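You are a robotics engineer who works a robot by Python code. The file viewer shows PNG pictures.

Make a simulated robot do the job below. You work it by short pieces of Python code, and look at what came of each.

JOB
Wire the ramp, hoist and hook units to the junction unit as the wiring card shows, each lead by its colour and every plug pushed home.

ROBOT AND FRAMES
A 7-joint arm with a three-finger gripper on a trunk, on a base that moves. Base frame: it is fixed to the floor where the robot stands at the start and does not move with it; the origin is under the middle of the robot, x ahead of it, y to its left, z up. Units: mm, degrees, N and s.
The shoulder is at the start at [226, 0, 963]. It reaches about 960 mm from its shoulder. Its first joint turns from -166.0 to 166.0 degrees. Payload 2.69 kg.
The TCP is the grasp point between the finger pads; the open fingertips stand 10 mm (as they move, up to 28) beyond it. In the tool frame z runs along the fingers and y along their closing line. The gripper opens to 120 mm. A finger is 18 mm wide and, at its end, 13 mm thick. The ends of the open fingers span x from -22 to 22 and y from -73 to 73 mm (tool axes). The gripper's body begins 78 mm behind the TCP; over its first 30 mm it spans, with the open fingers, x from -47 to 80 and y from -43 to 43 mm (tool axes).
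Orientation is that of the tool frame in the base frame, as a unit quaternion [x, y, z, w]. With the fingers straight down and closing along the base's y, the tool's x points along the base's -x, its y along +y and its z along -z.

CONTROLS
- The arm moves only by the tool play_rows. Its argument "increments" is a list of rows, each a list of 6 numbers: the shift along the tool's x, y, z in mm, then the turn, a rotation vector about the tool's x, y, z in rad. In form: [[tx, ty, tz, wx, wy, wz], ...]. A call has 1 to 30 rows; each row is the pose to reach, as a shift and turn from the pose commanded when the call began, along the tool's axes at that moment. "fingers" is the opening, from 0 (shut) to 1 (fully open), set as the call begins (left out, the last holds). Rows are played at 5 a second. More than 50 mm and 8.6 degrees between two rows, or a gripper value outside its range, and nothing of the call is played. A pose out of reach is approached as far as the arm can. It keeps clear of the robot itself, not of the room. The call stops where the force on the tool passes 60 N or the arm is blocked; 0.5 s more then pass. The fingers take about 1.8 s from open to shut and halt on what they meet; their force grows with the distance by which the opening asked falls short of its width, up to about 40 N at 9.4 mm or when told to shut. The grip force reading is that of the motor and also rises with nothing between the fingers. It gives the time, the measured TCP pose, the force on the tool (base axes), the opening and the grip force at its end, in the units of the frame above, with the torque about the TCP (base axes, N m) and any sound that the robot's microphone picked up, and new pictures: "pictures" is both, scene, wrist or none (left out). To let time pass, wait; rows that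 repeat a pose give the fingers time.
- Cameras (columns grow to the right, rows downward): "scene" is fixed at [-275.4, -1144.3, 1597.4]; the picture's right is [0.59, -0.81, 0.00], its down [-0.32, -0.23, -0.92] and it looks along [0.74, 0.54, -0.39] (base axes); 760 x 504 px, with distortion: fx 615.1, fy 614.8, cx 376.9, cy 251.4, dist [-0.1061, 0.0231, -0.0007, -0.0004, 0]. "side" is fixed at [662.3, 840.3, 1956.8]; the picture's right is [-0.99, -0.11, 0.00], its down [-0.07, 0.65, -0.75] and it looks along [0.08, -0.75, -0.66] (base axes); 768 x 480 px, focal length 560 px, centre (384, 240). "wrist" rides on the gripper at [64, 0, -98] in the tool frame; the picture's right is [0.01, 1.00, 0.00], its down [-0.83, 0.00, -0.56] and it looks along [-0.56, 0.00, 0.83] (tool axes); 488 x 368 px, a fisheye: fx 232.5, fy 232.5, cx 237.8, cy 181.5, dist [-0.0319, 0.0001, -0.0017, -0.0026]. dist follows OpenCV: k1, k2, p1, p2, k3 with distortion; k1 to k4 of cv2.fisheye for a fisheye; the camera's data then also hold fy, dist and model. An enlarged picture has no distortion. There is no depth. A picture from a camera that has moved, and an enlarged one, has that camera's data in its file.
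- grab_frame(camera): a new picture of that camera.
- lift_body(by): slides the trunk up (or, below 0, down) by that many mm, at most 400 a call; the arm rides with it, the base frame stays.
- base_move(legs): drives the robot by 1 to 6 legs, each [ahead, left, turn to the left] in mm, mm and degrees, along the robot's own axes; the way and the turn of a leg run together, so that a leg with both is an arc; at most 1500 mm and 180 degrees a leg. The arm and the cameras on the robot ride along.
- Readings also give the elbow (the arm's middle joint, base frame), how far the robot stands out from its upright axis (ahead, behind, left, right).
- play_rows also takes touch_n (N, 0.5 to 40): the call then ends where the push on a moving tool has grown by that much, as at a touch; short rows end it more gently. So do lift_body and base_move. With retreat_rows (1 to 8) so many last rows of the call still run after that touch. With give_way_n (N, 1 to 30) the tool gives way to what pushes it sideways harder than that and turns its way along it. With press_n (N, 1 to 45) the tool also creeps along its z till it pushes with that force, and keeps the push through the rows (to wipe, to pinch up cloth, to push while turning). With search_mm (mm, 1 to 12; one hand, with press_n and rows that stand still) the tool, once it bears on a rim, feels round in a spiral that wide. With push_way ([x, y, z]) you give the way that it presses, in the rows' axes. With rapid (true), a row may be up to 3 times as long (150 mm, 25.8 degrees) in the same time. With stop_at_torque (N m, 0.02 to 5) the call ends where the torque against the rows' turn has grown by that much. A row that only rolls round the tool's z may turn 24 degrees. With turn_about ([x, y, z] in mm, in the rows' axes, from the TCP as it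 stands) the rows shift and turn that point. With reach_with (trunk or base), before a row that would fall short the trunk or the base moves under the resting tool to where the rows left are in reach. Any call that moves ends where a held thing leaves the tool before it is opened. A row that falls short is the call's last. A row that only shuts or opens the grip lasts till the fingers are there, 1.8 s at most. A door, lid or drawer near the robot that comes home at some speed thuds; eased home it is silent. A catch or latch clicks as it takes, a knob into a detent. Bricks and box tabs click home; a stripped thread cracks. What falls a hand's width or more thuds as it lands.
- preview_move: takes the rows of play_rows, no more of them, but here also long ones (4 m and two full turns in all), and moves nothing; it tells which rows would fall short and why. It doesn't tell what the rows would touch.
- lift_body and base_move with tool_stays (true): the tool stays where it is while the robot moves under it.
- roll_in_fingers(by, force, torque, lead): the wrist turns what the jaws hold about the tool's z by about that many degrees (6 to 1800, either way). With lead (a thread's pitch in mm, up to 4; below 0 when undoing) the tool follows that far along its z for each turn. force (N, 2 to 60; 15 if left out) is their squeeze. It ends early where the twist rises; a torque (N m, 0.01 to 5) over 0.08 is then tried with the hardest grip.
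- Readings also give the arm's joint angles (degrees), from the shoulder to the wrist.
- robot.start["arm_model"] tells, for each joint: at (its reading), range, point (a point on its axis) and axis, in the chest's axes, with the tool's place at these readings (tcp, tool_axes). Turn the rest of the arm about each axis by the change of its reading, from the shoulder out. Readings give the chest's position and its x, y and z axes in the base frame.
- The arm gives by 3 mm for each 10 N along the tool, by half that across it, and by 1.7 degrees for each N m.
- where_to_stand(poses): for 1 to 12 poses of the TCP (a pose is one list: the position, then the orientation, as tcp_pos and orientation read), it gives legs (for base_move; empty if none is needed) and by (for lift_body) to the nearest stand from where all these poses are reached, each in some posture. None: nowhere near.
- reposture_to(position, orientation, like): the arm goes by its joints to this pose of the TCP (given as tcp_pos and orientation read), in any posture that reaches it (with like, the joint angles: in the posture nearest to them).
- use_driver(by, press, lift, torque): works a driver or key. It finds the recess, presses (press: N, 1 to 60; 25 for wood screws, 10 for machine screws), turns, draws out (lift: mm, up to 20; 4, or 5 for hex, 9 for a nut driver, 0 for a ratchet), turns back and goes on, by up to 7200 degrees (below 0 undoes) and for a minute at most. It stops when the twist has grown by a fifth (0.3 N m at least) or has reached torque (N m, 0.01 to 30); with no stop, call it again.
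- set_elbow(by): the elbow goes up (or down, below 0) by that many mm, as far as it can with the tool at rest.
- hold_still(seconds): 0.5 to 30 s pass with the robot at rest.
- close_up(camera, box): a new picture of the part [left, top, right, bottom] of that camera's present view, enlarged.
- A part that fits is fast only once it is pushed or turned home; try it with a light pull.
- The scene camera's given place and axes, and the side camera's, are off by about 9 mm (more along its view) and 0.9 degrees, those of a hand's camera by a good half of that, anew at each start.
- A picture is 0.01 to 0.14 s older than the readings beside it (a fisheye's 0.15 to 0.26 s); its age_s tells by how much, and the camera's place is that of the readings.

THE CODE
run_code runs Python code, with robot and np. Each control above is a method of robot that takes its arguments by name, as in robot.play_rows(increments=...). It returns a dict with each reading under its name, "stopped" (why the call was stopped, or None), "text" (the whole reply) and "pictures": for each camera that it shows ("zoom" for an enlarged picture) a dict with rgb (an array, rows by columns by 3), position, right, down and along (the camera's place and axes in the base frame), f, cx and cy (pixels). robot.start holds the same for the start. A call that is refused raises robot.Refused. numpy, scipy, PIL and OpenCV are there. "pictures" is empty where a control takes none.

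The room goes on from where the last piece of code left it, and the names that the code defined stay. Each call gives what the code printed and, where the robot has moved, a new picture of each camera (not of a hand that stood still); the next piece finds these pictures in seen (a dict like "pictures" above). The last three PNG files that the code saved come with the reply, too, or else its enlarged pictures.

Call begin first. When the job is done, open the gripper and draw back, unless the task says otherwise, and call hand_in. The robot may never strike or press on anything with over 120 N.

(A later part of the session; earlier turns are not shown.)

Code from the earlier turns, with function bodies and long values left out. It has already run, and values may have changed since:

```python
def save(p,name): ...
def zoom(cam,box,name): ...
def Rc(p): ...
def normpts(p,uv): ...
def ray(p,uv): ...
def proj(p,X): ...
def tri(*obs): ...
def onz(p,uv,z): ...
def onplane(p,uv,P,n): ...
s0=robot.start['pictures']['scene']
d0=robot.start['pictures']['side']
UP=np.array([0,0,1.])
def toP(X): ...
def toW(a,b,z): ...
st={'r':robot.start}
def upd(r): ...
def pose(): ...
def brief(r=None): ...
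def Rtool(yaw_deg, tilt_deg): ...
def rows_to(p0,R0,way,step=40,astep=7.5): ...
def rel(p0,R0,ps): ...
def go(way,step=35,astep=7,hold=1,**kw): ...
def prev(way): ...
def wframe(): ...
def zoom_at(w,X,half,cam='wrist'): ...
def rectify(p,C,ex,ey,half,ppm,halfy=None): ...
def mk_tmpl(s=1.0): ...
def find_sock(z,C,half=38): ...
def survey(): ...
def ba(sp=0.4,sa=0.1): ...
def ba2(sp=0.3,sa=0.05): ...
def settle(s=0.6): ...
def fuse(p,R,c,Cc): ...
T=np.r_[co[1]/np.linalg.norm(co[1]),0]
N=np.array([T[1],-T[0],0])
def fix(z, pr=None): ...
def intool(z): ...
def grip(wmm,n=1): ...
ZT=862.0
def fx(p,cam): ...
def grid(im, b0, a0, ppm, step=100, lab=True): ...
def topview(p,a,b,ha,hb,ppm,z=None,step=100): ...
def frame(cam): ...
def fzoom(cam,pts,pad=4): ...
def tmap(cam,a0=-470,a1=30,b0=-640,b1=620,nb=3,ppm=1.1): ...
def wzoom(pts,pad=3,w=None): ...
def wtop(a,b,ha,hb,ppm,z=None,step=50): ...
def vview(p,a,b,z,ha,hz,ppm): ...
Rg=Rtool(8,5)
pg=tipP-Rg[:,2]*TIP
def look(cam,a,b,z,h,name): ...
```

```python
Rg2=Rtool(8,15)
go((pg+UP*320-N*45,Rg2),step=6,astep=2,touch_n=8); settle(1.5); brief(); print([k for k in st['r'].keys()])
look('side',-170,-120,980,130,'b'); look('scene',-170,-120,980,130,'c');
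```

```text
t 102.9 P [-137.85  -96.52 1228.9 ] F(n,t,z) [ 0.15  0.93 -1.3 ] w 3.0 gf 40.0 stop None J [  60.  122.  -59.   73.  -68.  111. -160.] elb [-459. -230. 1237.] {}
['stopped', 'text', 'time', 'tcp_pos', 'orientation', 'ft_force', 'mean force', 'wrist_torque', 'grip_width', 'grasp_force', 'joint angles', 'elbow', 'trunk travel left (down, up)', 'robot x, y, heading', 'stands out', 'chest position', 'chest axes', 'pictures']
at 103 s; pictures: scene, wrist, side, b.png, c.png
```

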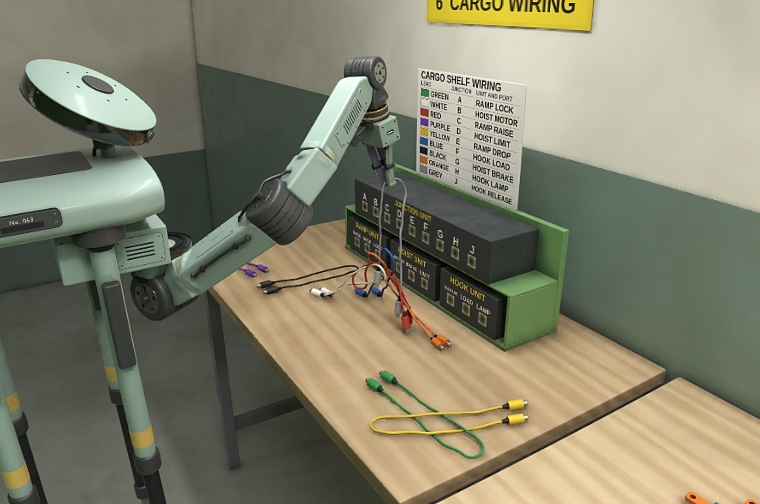

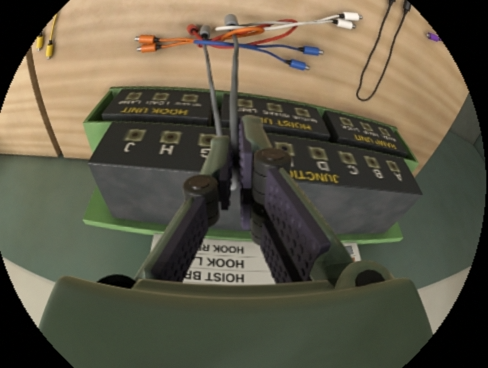

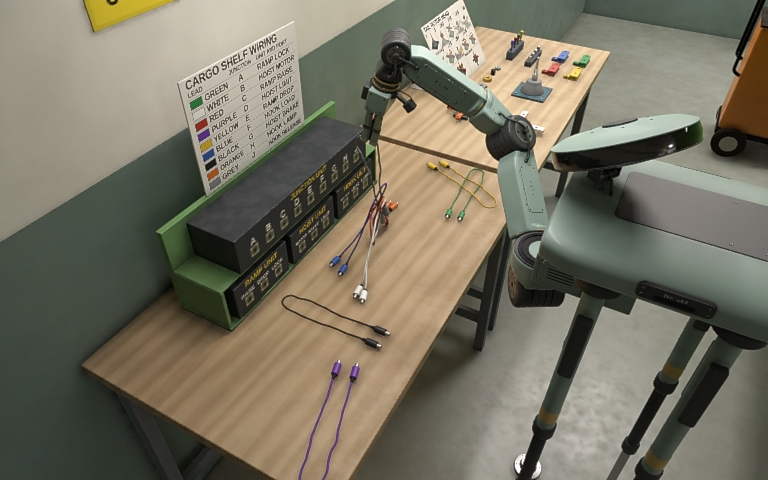

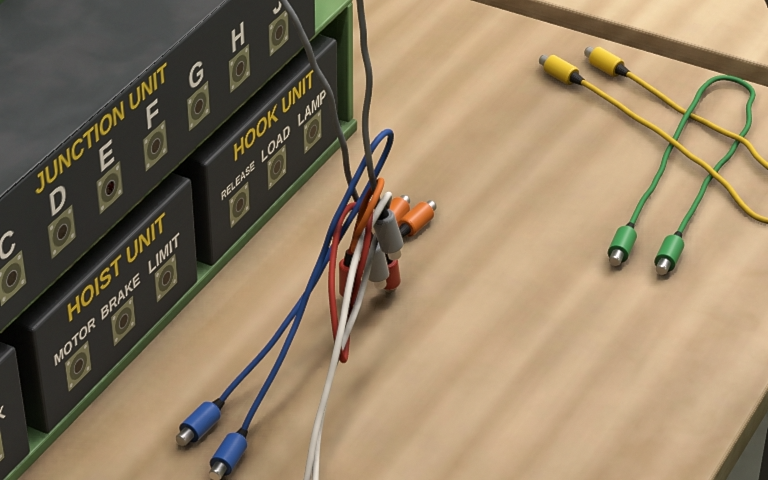

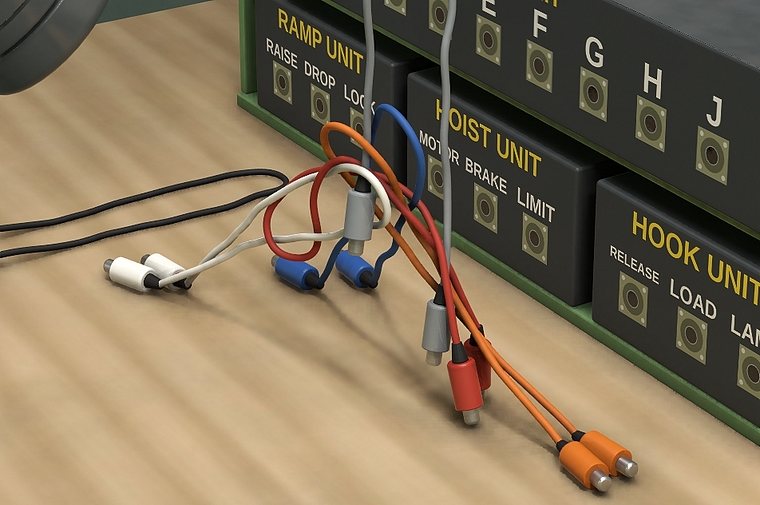

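```python
def sway(vec,n=4,pat=(1,0,-1,0)):
    p0,R0=pose(); ps=[(p0+np.array(vec)*s,R0) for s in list(pat)*n]+[(p0,R0)]*2
    return upd(robot.play_rows(increments=rel(p0,R0,ps)))
r=sway(N*28,4); print(r['text']); settle(1.5); brief()
look('side',-170,-120,980,130,'b'); look('scene',-170,-120,980,130,'c');
```

```text
time: 107.1
tcp_pos: [821.1, -394.8, 1229.1]
orientation: [0.126, 0.984, -0.015, 0.128]
ft_force: [-1.2, -0.1, -1.6]
mean force: [0.57, -0.4, -1.05]
wrist_torque: [0.02, 0.03, 0.0]
grip_width: 3.0
grasp_force: 40.1
joint angles: [59.2, 121.7, -58.3, 72.8, -69.2, 111.9, -159.2]
elbow: [479.4, -392.6, 1236.4]
joints allow a turn about the tool's z of: [330.0, -10.0]
trunk travel left (down, up): [-605.0, 8.0]
robot x, y, heading: [196.2, -19.2, -22.3]
stands out: [748.0, 306.0, 306.0, 307.0]
chest position: [311.6, -68.0, 1027.7]
chest axes: [[0.9246, -0.381, 0.0001], [0.381, 0.9246, 0.0], [-0.0001, 0.0, 1.0]]
t 108.7 P [-137.97  -97.54 1229.  ] F(n,t,z) [ 0.08 -0.72 -0.9 ] w 3.0 gf 40.2 stop None J [  59.  122.  -58.   73.  -69.  112. -159.] elb [-454. -227. 1236.] {}
at 109 s; pictures: scene, wrist, side, b.png, c.png
```

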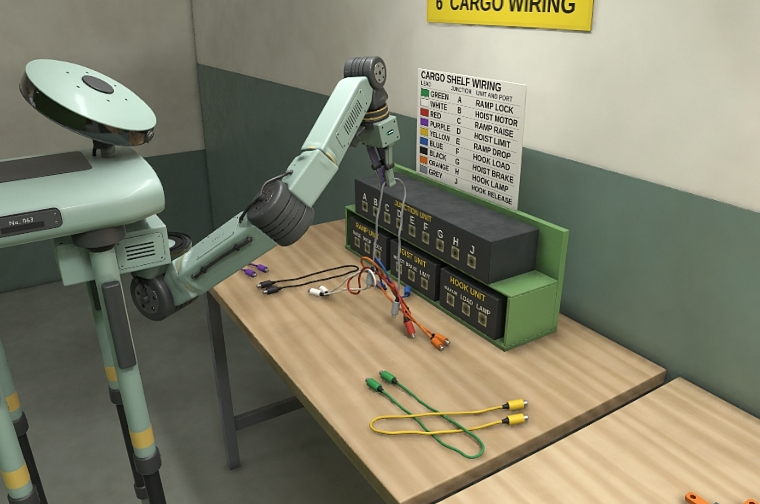

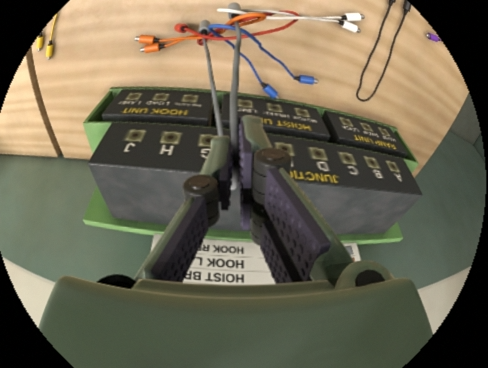

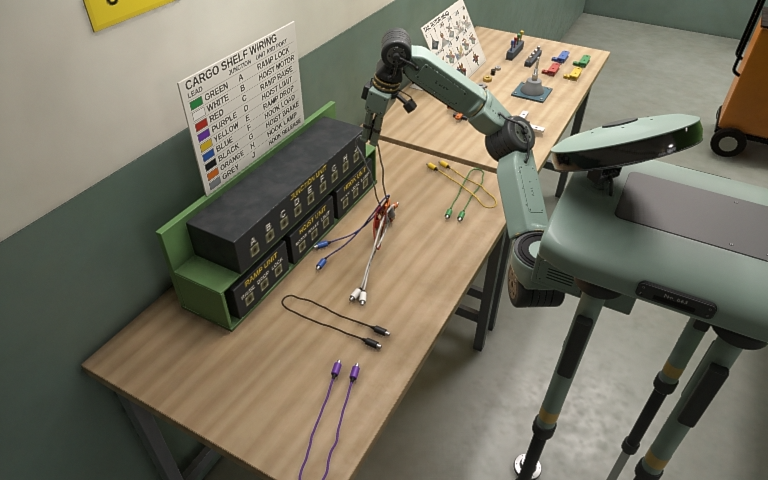

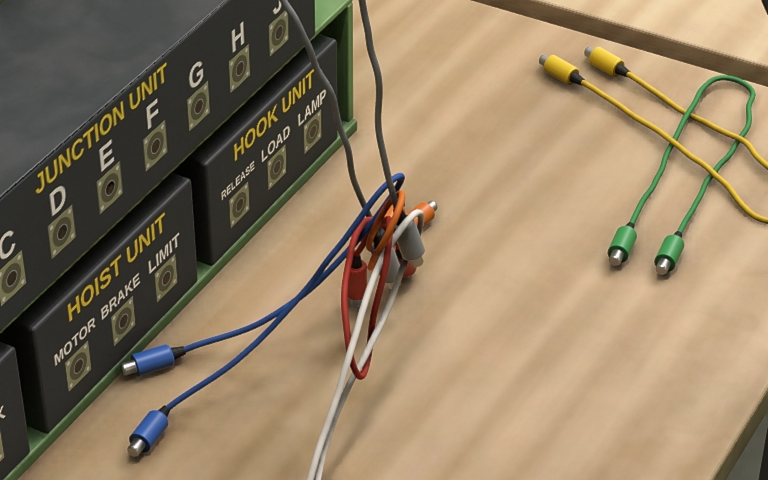

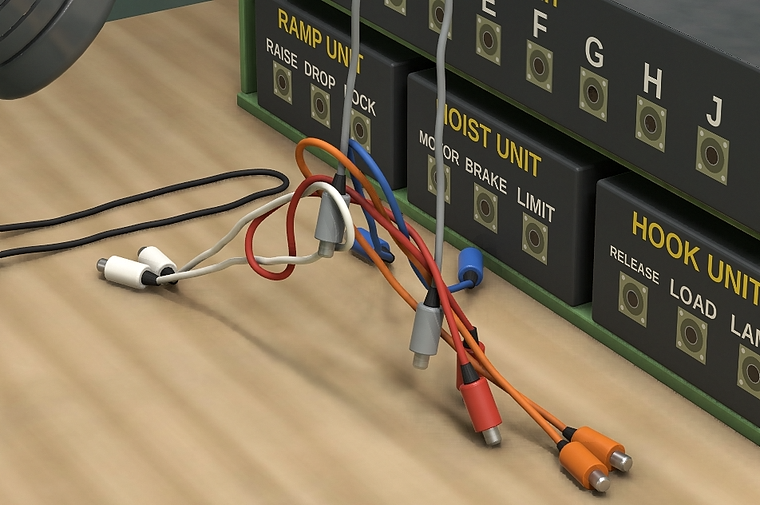

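```python
zs=fzoom('scene',[toW(-170,-100,980)]); 
X=tri((fx(s0,'scene'),(369,277)),(fx(d0,'side'),(393,209)))[0]; print(toP(X))
a,b,z=toP(X)
look('side',a,b,z+15,45,'a'); look('scene',a,b,z+15,45,'b'); save(wzoom([X+d for d in (N*40,-N*40,T*60,-T*60)]),'c.png')
```

```text
[-196.27 -111.55  996.31]
at 109 s; pictures: a.png, b.png, c.png
```

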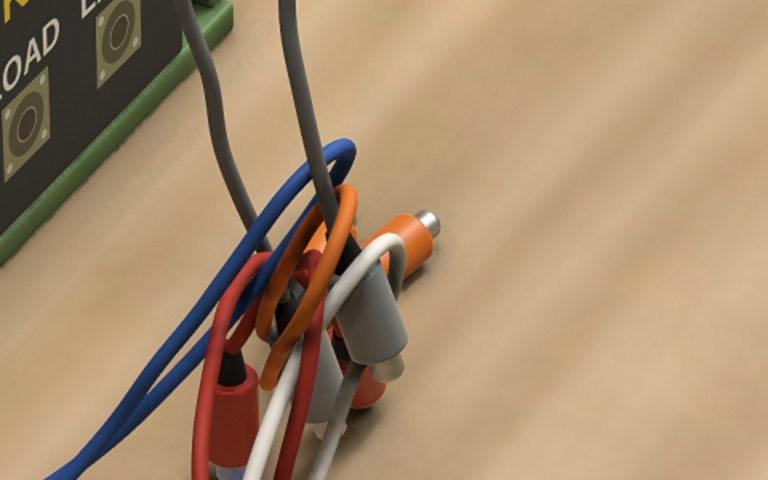

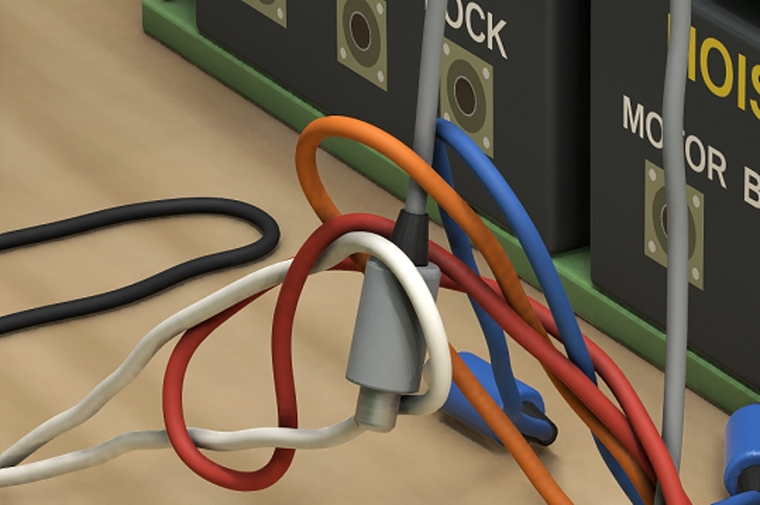

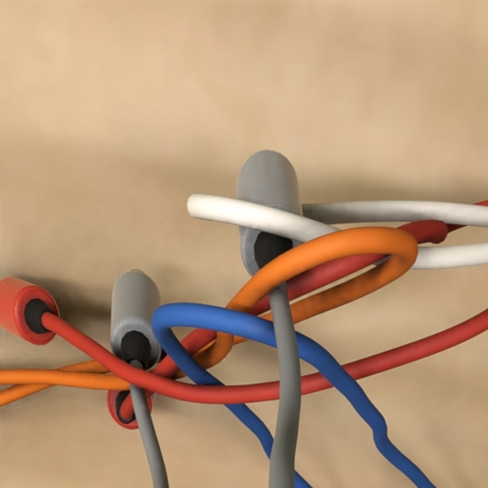

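```python
Rg3=Rtool(5,32); tgt=(toW(-185,-100,1265),Rg3); prev(tgt)
go(tgt,step=6,astep=2,touch_n=8); settle(1.5); brief()
look('side',-190,-120,990,130,'b'); look('scene',-190,-120,990,130,'c');
```

```text
every row is in reach
t 113.3 P [-184.78 -100.33 1264.1 ] F(n,t,z) [ 0.83  0.35 -1.4 ] w 3.0 gf 39.8 stop None J [  72.  117.  -43.   91.  -74.  104. -150.] elb [-512. -273. 1213.] {}
at 113 s; pictures: scene, wrist, side, b.png, c.png
```

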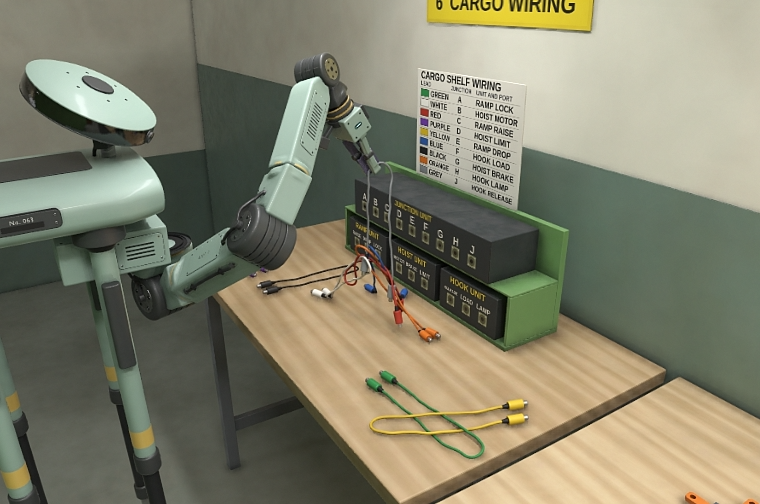

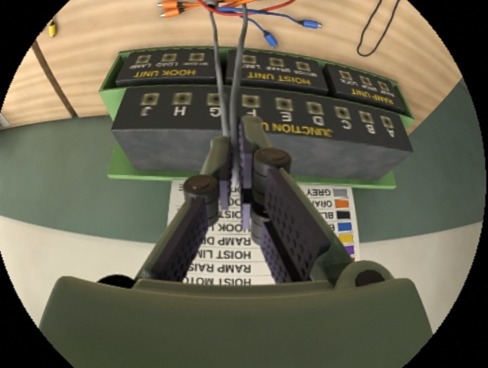

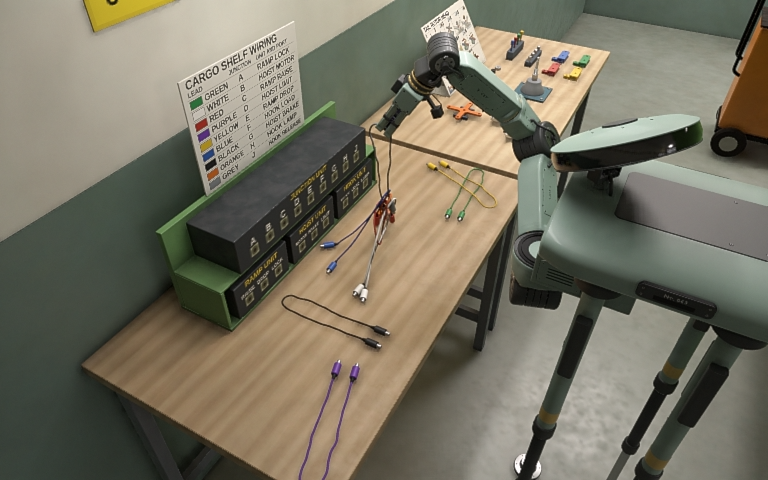

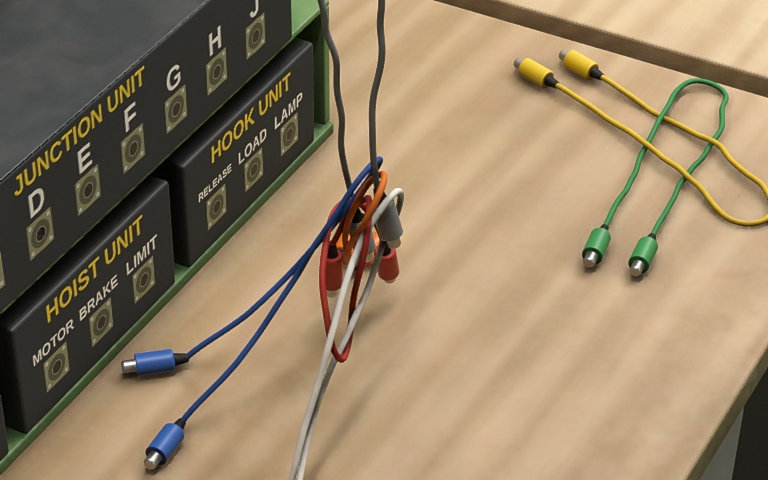

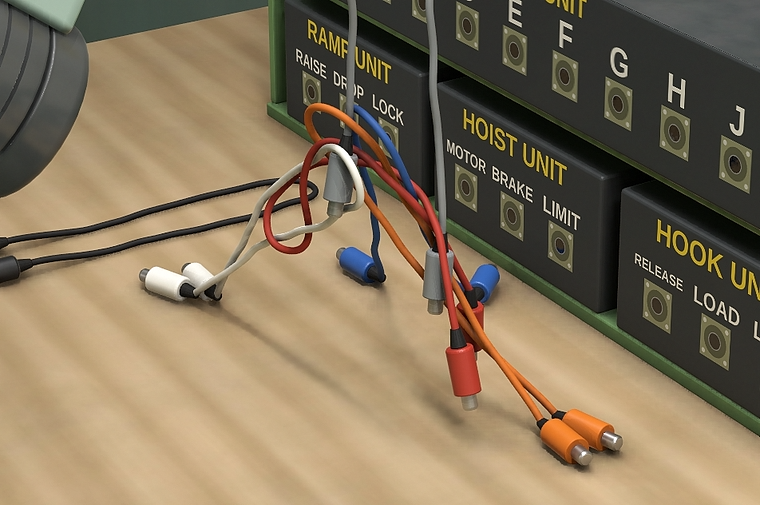

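```python
def heard(r):
    for l in r['text'].split('\n'):
        if any(s in l.lower() for s in ('sound','heard','click','thud','microphone')): print('   >>',l)
_upd=upd
def upd(r):
    heard(r); return _upd(r)
go((toW(-185,-100,1240),Rg3),step=10); 
r=sway(T*35,4); settle(1.5); brief()
look('side',-190,-120,970,130,'b'); look('scene',-190,-120,970,130,'c');
```

```text
t 120.0 P [-186.48 -100.17 1240.  ] F(n,t,z) [-0.42 -0.28 -1.9 ] w 3.0 gf 40.0 stop None J [  72.  114.  -43.   95.  -74.  103. -148.] elb [-512. -286. 1197.] {}
at 120 s; pictures: scene, wrist, side, b.png, c.png
```

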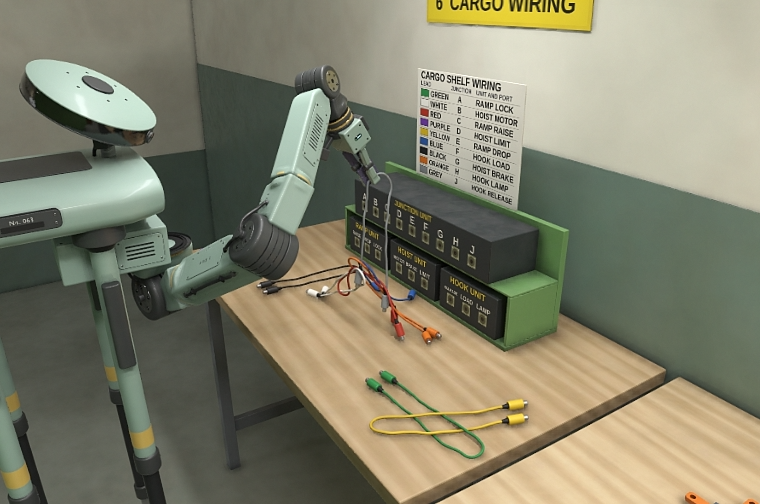

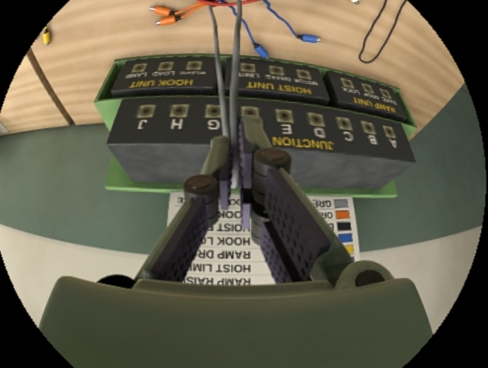

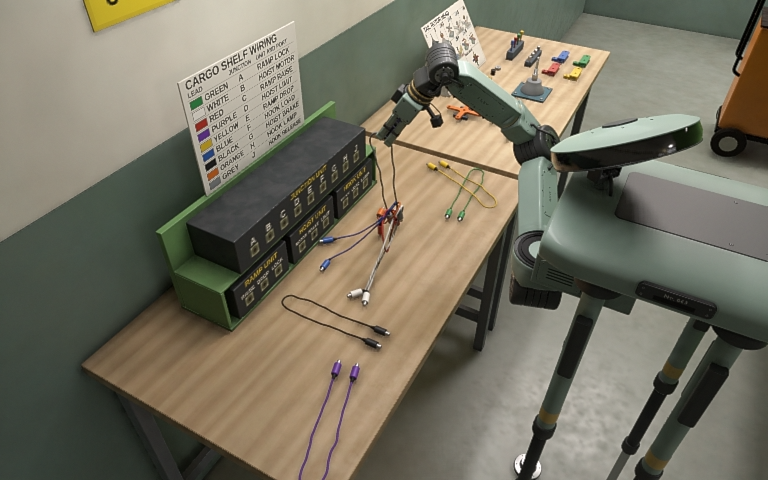

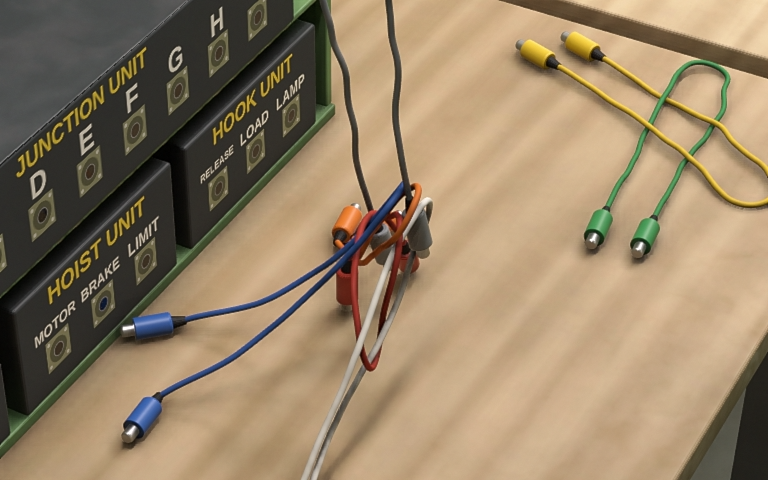

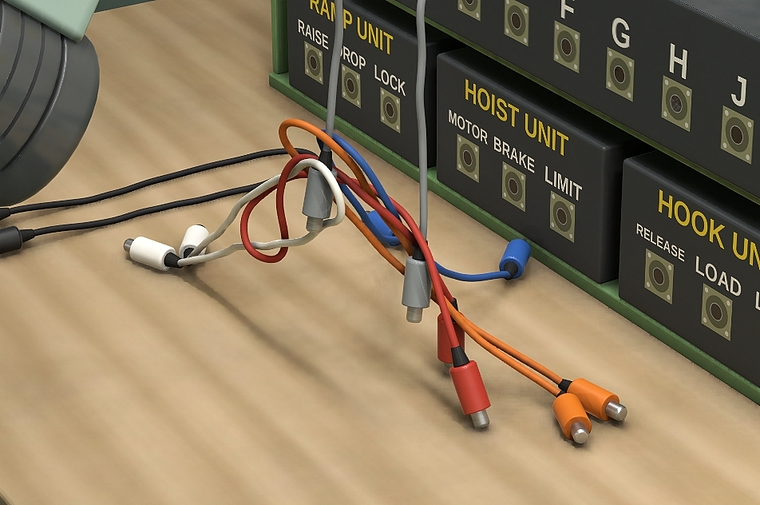

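```python
tgt=(toW(-190,-230,1235),Rtool(-25,32)); prev(tgt)
go(tgt,step=12,astep=3); settle(1.5); brief()
look('side',-190,-180,970,150,'b'); look('scene',-190,-180,970,150,'c');
```

```text
every row is in reach
t 124.2 P [-189.96 -229.3  1235.1 ] F(n,t,z) [ 0.38  0.38 -1.2 ] w 3.0 gf 39.6 stop None J [  79.  114.  -46.   90.  -86.  108. -136.] elb [-547. -299. 1195.] {}
at 124 s; pictures: scene, wrist, side, b.png, c.png
```

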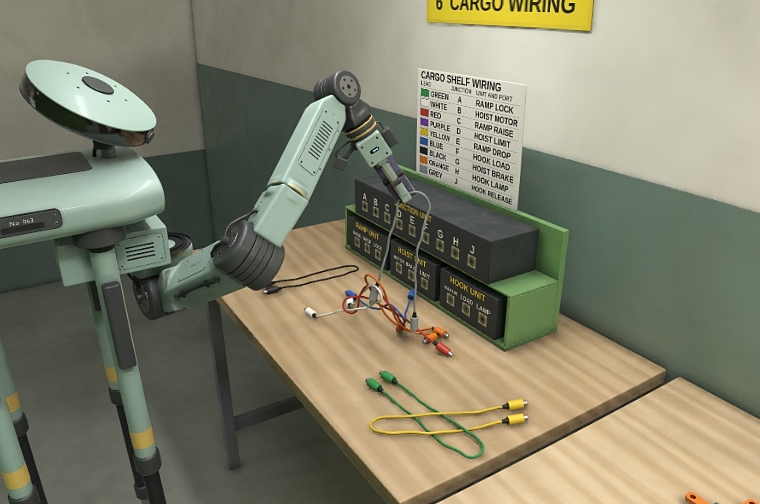

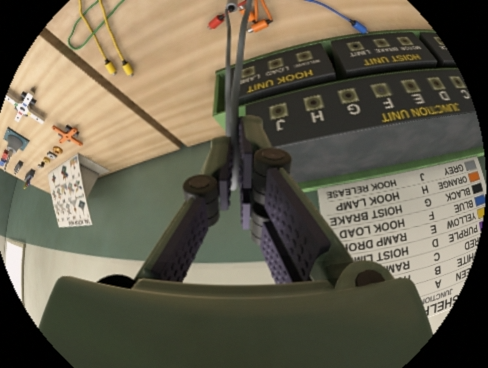

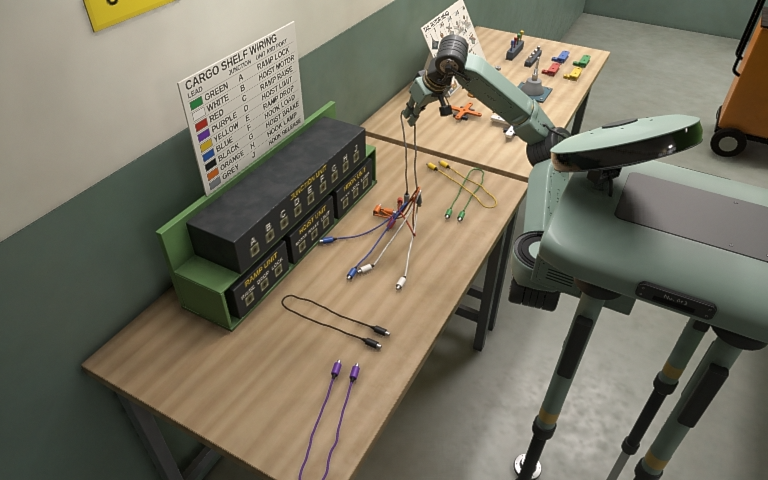

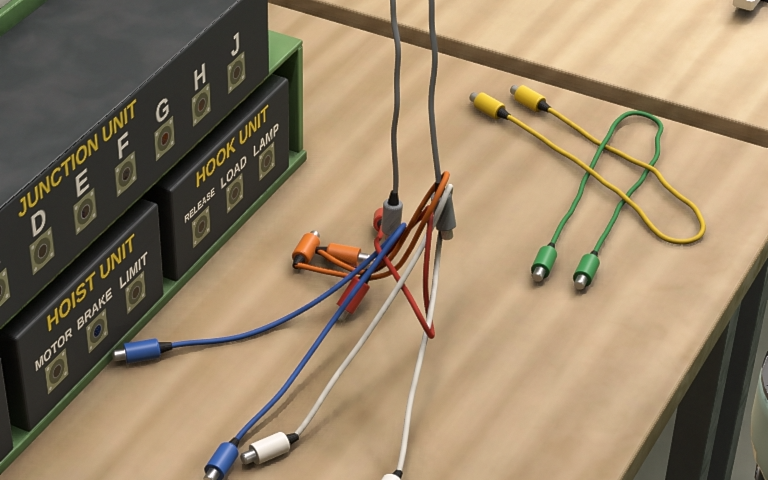

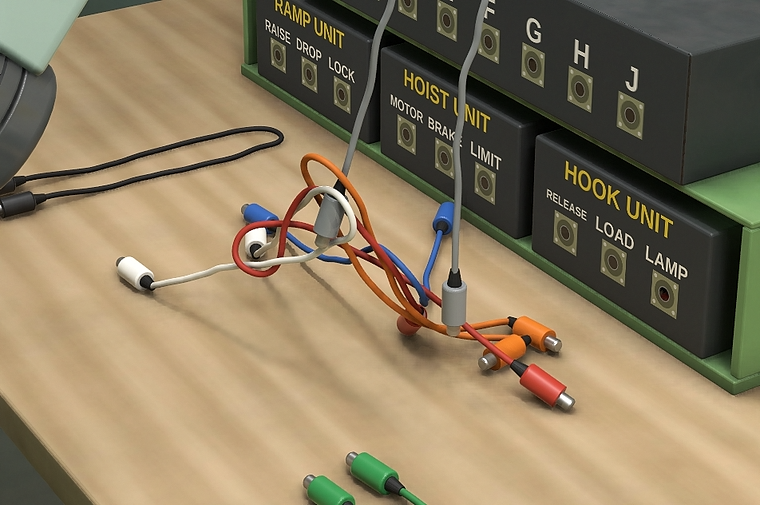

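```python
r=sway(UP*22,8,pat=(1,-1)); settle(1.5); brief()
look('side',-190,-180,970,150,'b'); look('scene',-190,-180,970,150,'c');
```

```text
t 132.6 P [-189.78 -229.23 1234.3 ] F(n,t,z) [-0.97  0.25 -0.5 ] w 3.0 gf 40.1 stop None J [  79.  113.  -46.   91.  -87.  108. -136.] elb [-548. -299. 1194.] {}
at 133 s; pictures: scene, wrist, side, b.png, c.png
```

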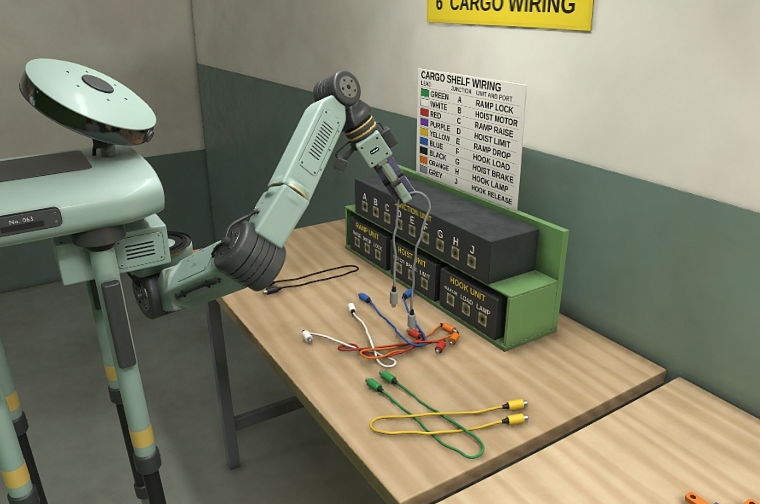

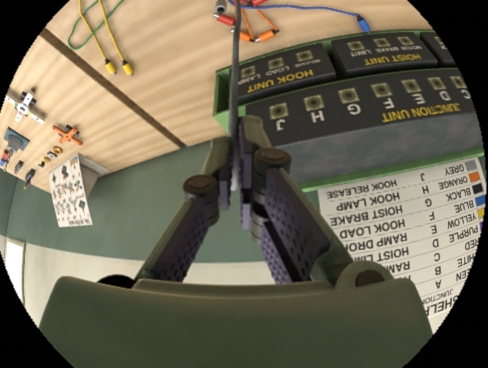

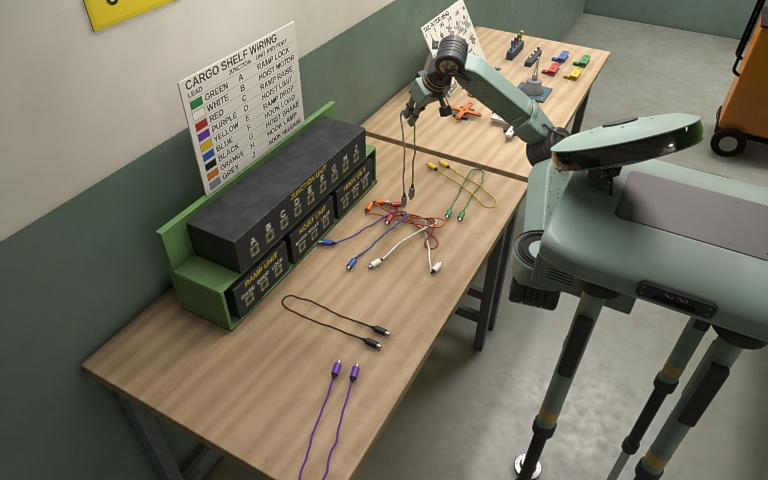

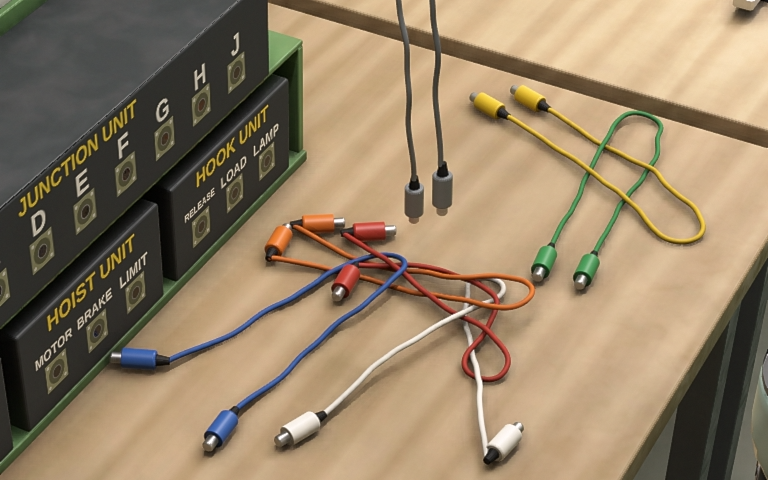

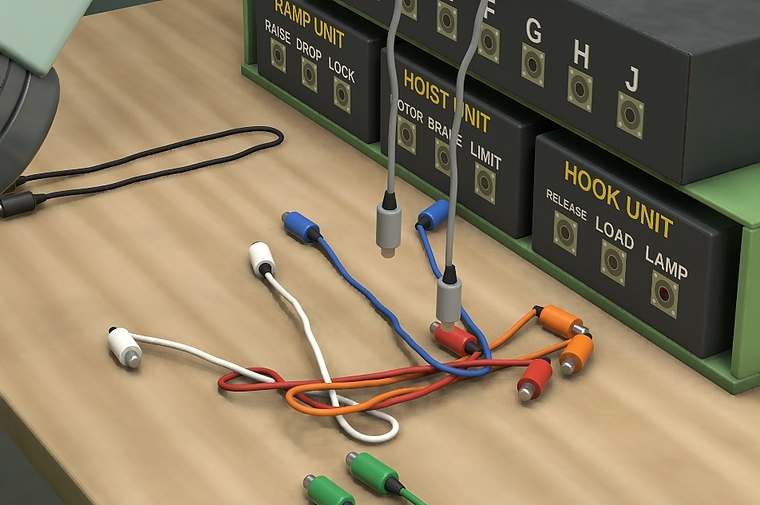

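```python
save(tmap('side',b0=-640,b1=620),'a.png')
zs=fzoom('scene',[toW(a,b,ZT) for a in(-370,-20) for b in (-380,30)])
save(topview(zs,-195,-175,175,205,2.6,step=50),'b.png')
zs=fzoom('side',[toW(a,b,ZT) for a in(-370,-20) for b in (-380,30)])
save(topview(zs,-195,-175,175,205,2.6,step=50),'c.png')
```

```text
at 136 s; pictures: a.png, b.png, c.png
```

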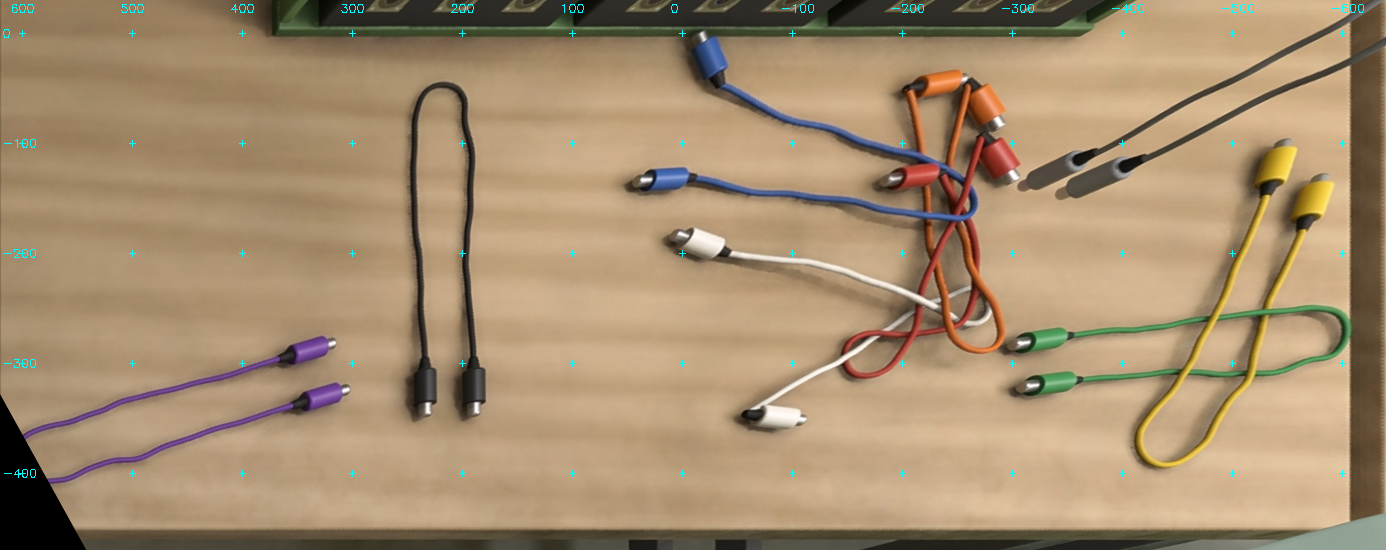

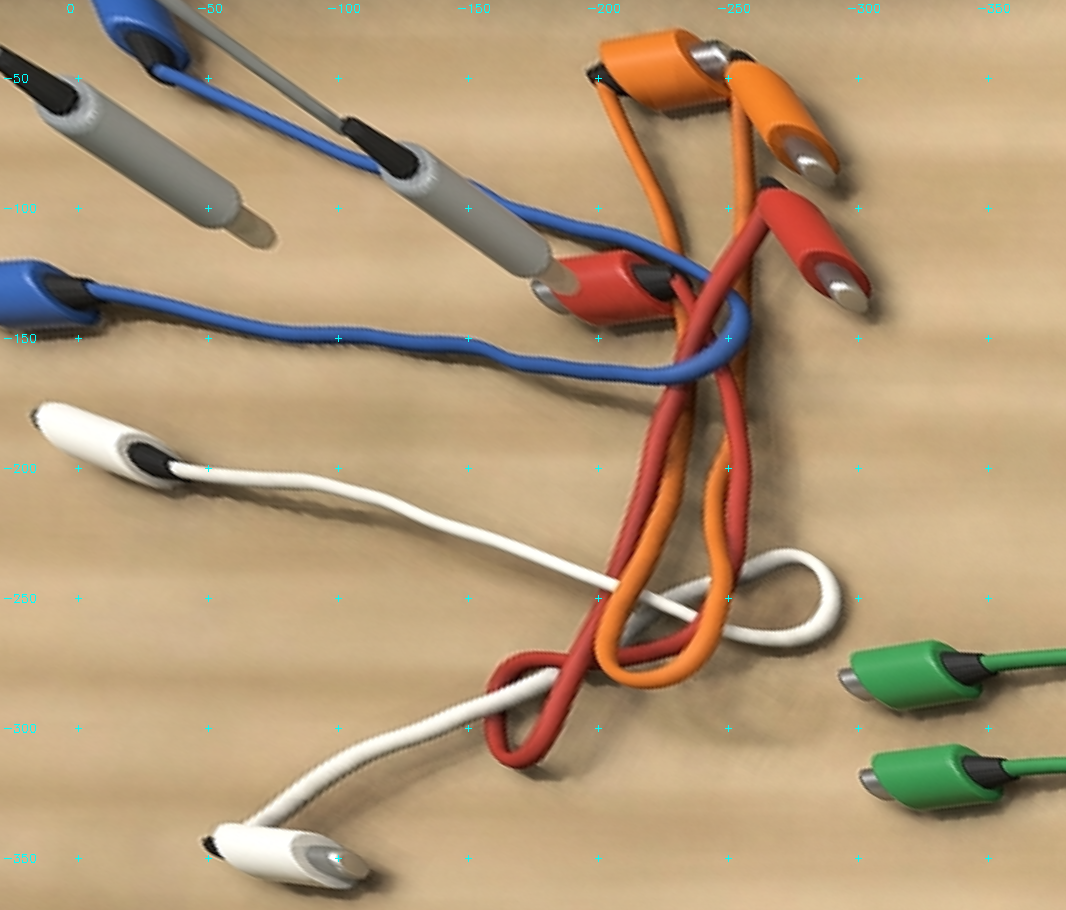

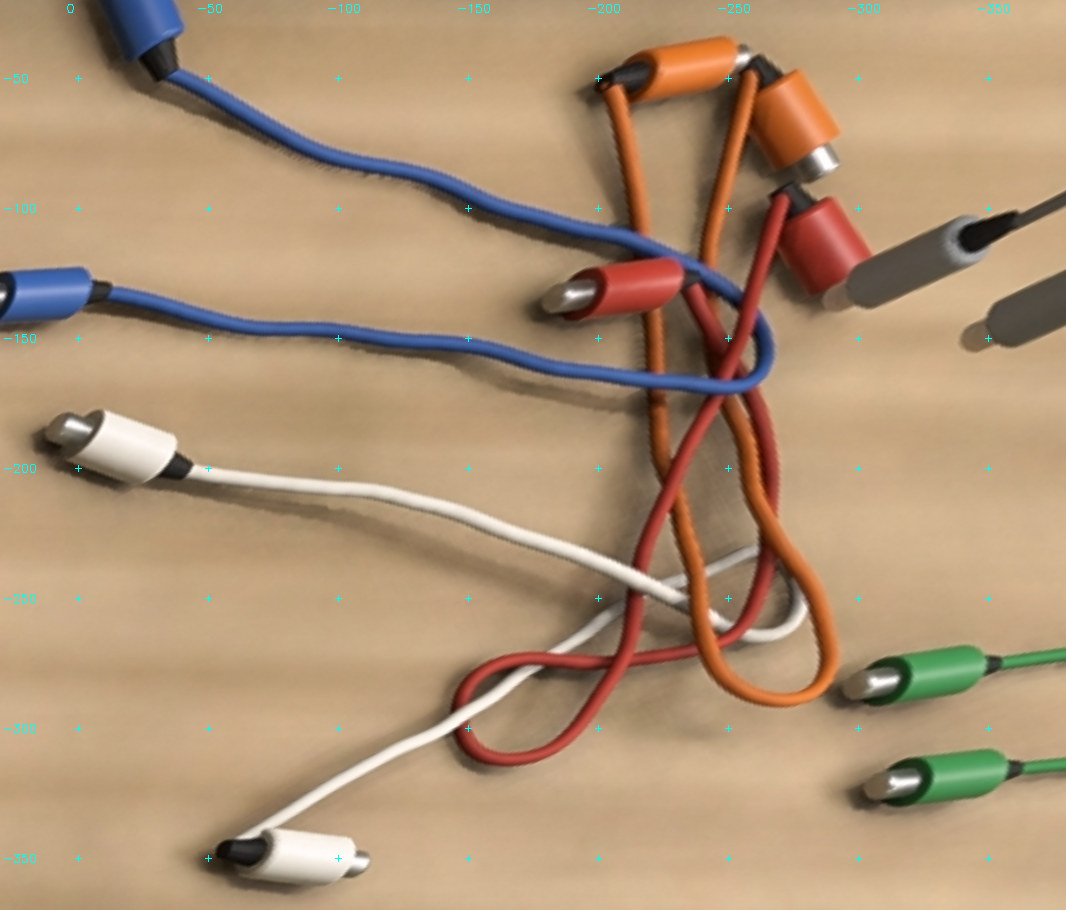

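```python
def basepose():
    c=np.array(st['r']['chest position'],float); ax=np.array(st['r']['chest axes'],float)[0]
    p=toP(c-125.7*ax); return p[0],p[1],np.degrees(np.arctan2(ax@T,ax@N))
def base_to(a,b,**kw):
    a0,b0,h=basepose(); d=np.array([a-a0,b-b0]); hr=np.radians(h)
    leg=[float(d[0]*np.cos(hr)+d[1]*np.sin(hr)),float(-d[0]*np.sin(hr)+d[1]*np.cos(hr)),float(-h) if abs(h)>1.5 else 0.0]
    r=upd(robot.base_move(legs=[leg],**kw)); print('base',np.round(basepose(),1),r['stopped']); return r
print(basepose())
base_to(-840,-380,tool_stays=True); brief()
tgt=(toW(-70,-440,1235),Rtool(-60,10)); prev(tgt)
```

```text
(np.float64(-858.6766164507983), np.float64(10.403523839335778), np.float64(0.18383514103977394))
base [-849.4 -219.8    0.2] None
t 144.2 P [-190.88 -227.63 1235.  ] F(n,t,z) [-0.74 -0.31 -0.5 ] w 3.0 gf 39.9 stop None J [  59.  124.  -48.  100.  -79.  112. -104.] elb [-454. -448. 1252.] {}
would fall short: row 1 (row 1: joint 2, 6 at its end (1 is at the shoulder); short by 122.0 mm and 21.0 degrees; no clear posture reaches the last pose from here; it does with the base 200.0 mm ahead and 0.0 to the left; it does with the tool turned by [-9.0, -12.0, 2.0] degrees about the base axes; with reach_with the robot looks for a place from which the rows are in reach)
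at 144 s; pictures: scene, wrist, side
```

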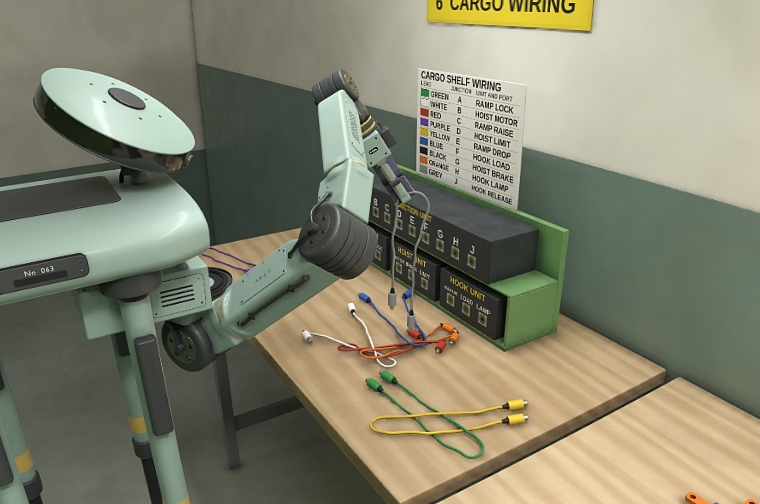

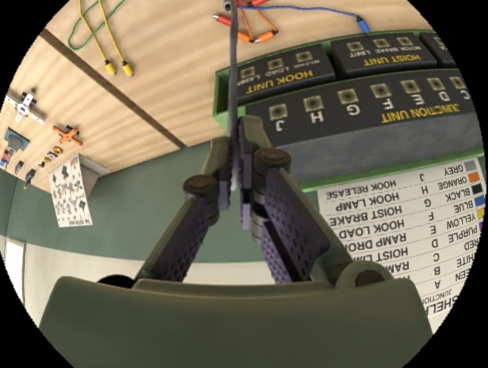

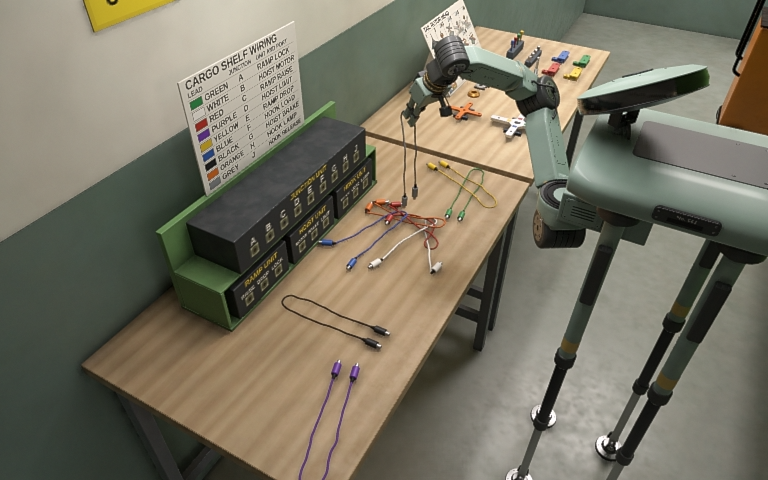

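```python
Rg4=Rtool(-40,32)
way=[(toW(-150,-430,1235),Rg4),(toW(-50,-440,1225),Rg4),(toW(-50,-440,1170),Rg4)]; prev(way)
```

```text
every row is in reach
at 147 s; pictures: scene, wrist, side
```

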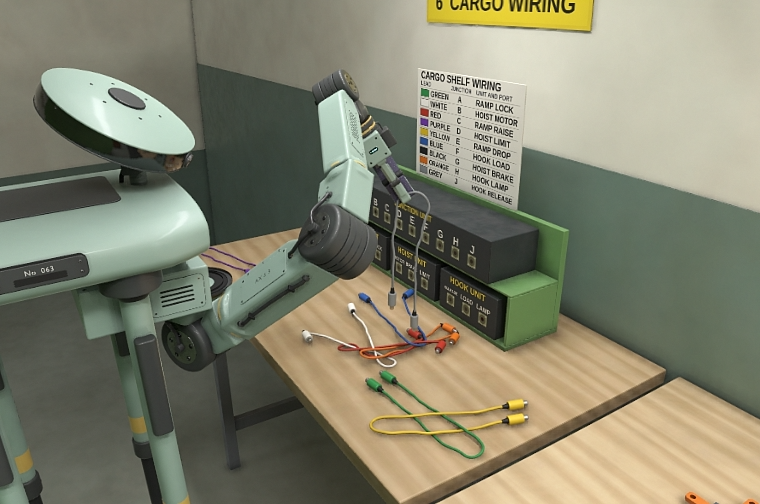

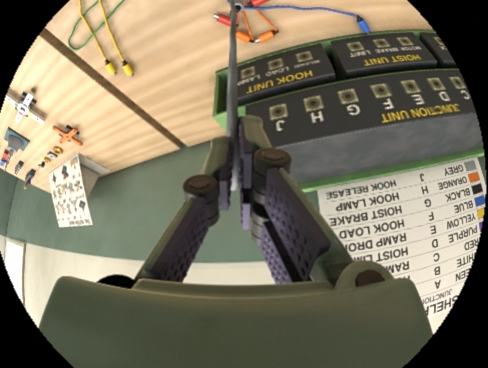

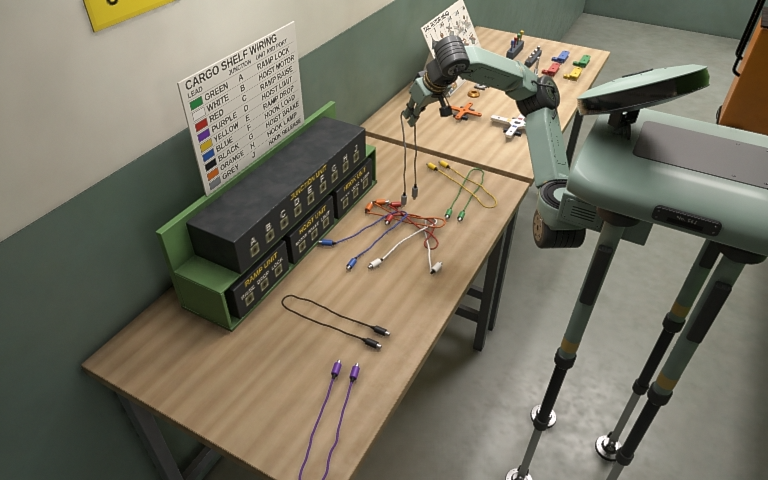

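```python
go(way[:2],step=15); settle(2)
go(way[2:],step=10)
arc=[(toW(-110,-435,1150),Rtool(-50,28)),(toW(-170,-430,1110),Rtool(-60,22)),(toW(-230,-425,1050),Rtool(-70,15))]
go(arc,step=12); settle(); brief()
look('side',-150,-430,930,170,'b'); look('scene',-150,-430,930,170,'c');
```

```text
t 163.2 P [-230.36 -425.67 1050.9 ] F(n,t,z) [-0.14 -0.71 -0.1 ] w 3.0 gf 39.5 stop None J [ 82. 111. -65. 109. -76. 108. -79.] elb [-546. -543. 1170.] {}
at 163 s; pictures: scene, wrist, side, b.png, c.png
```

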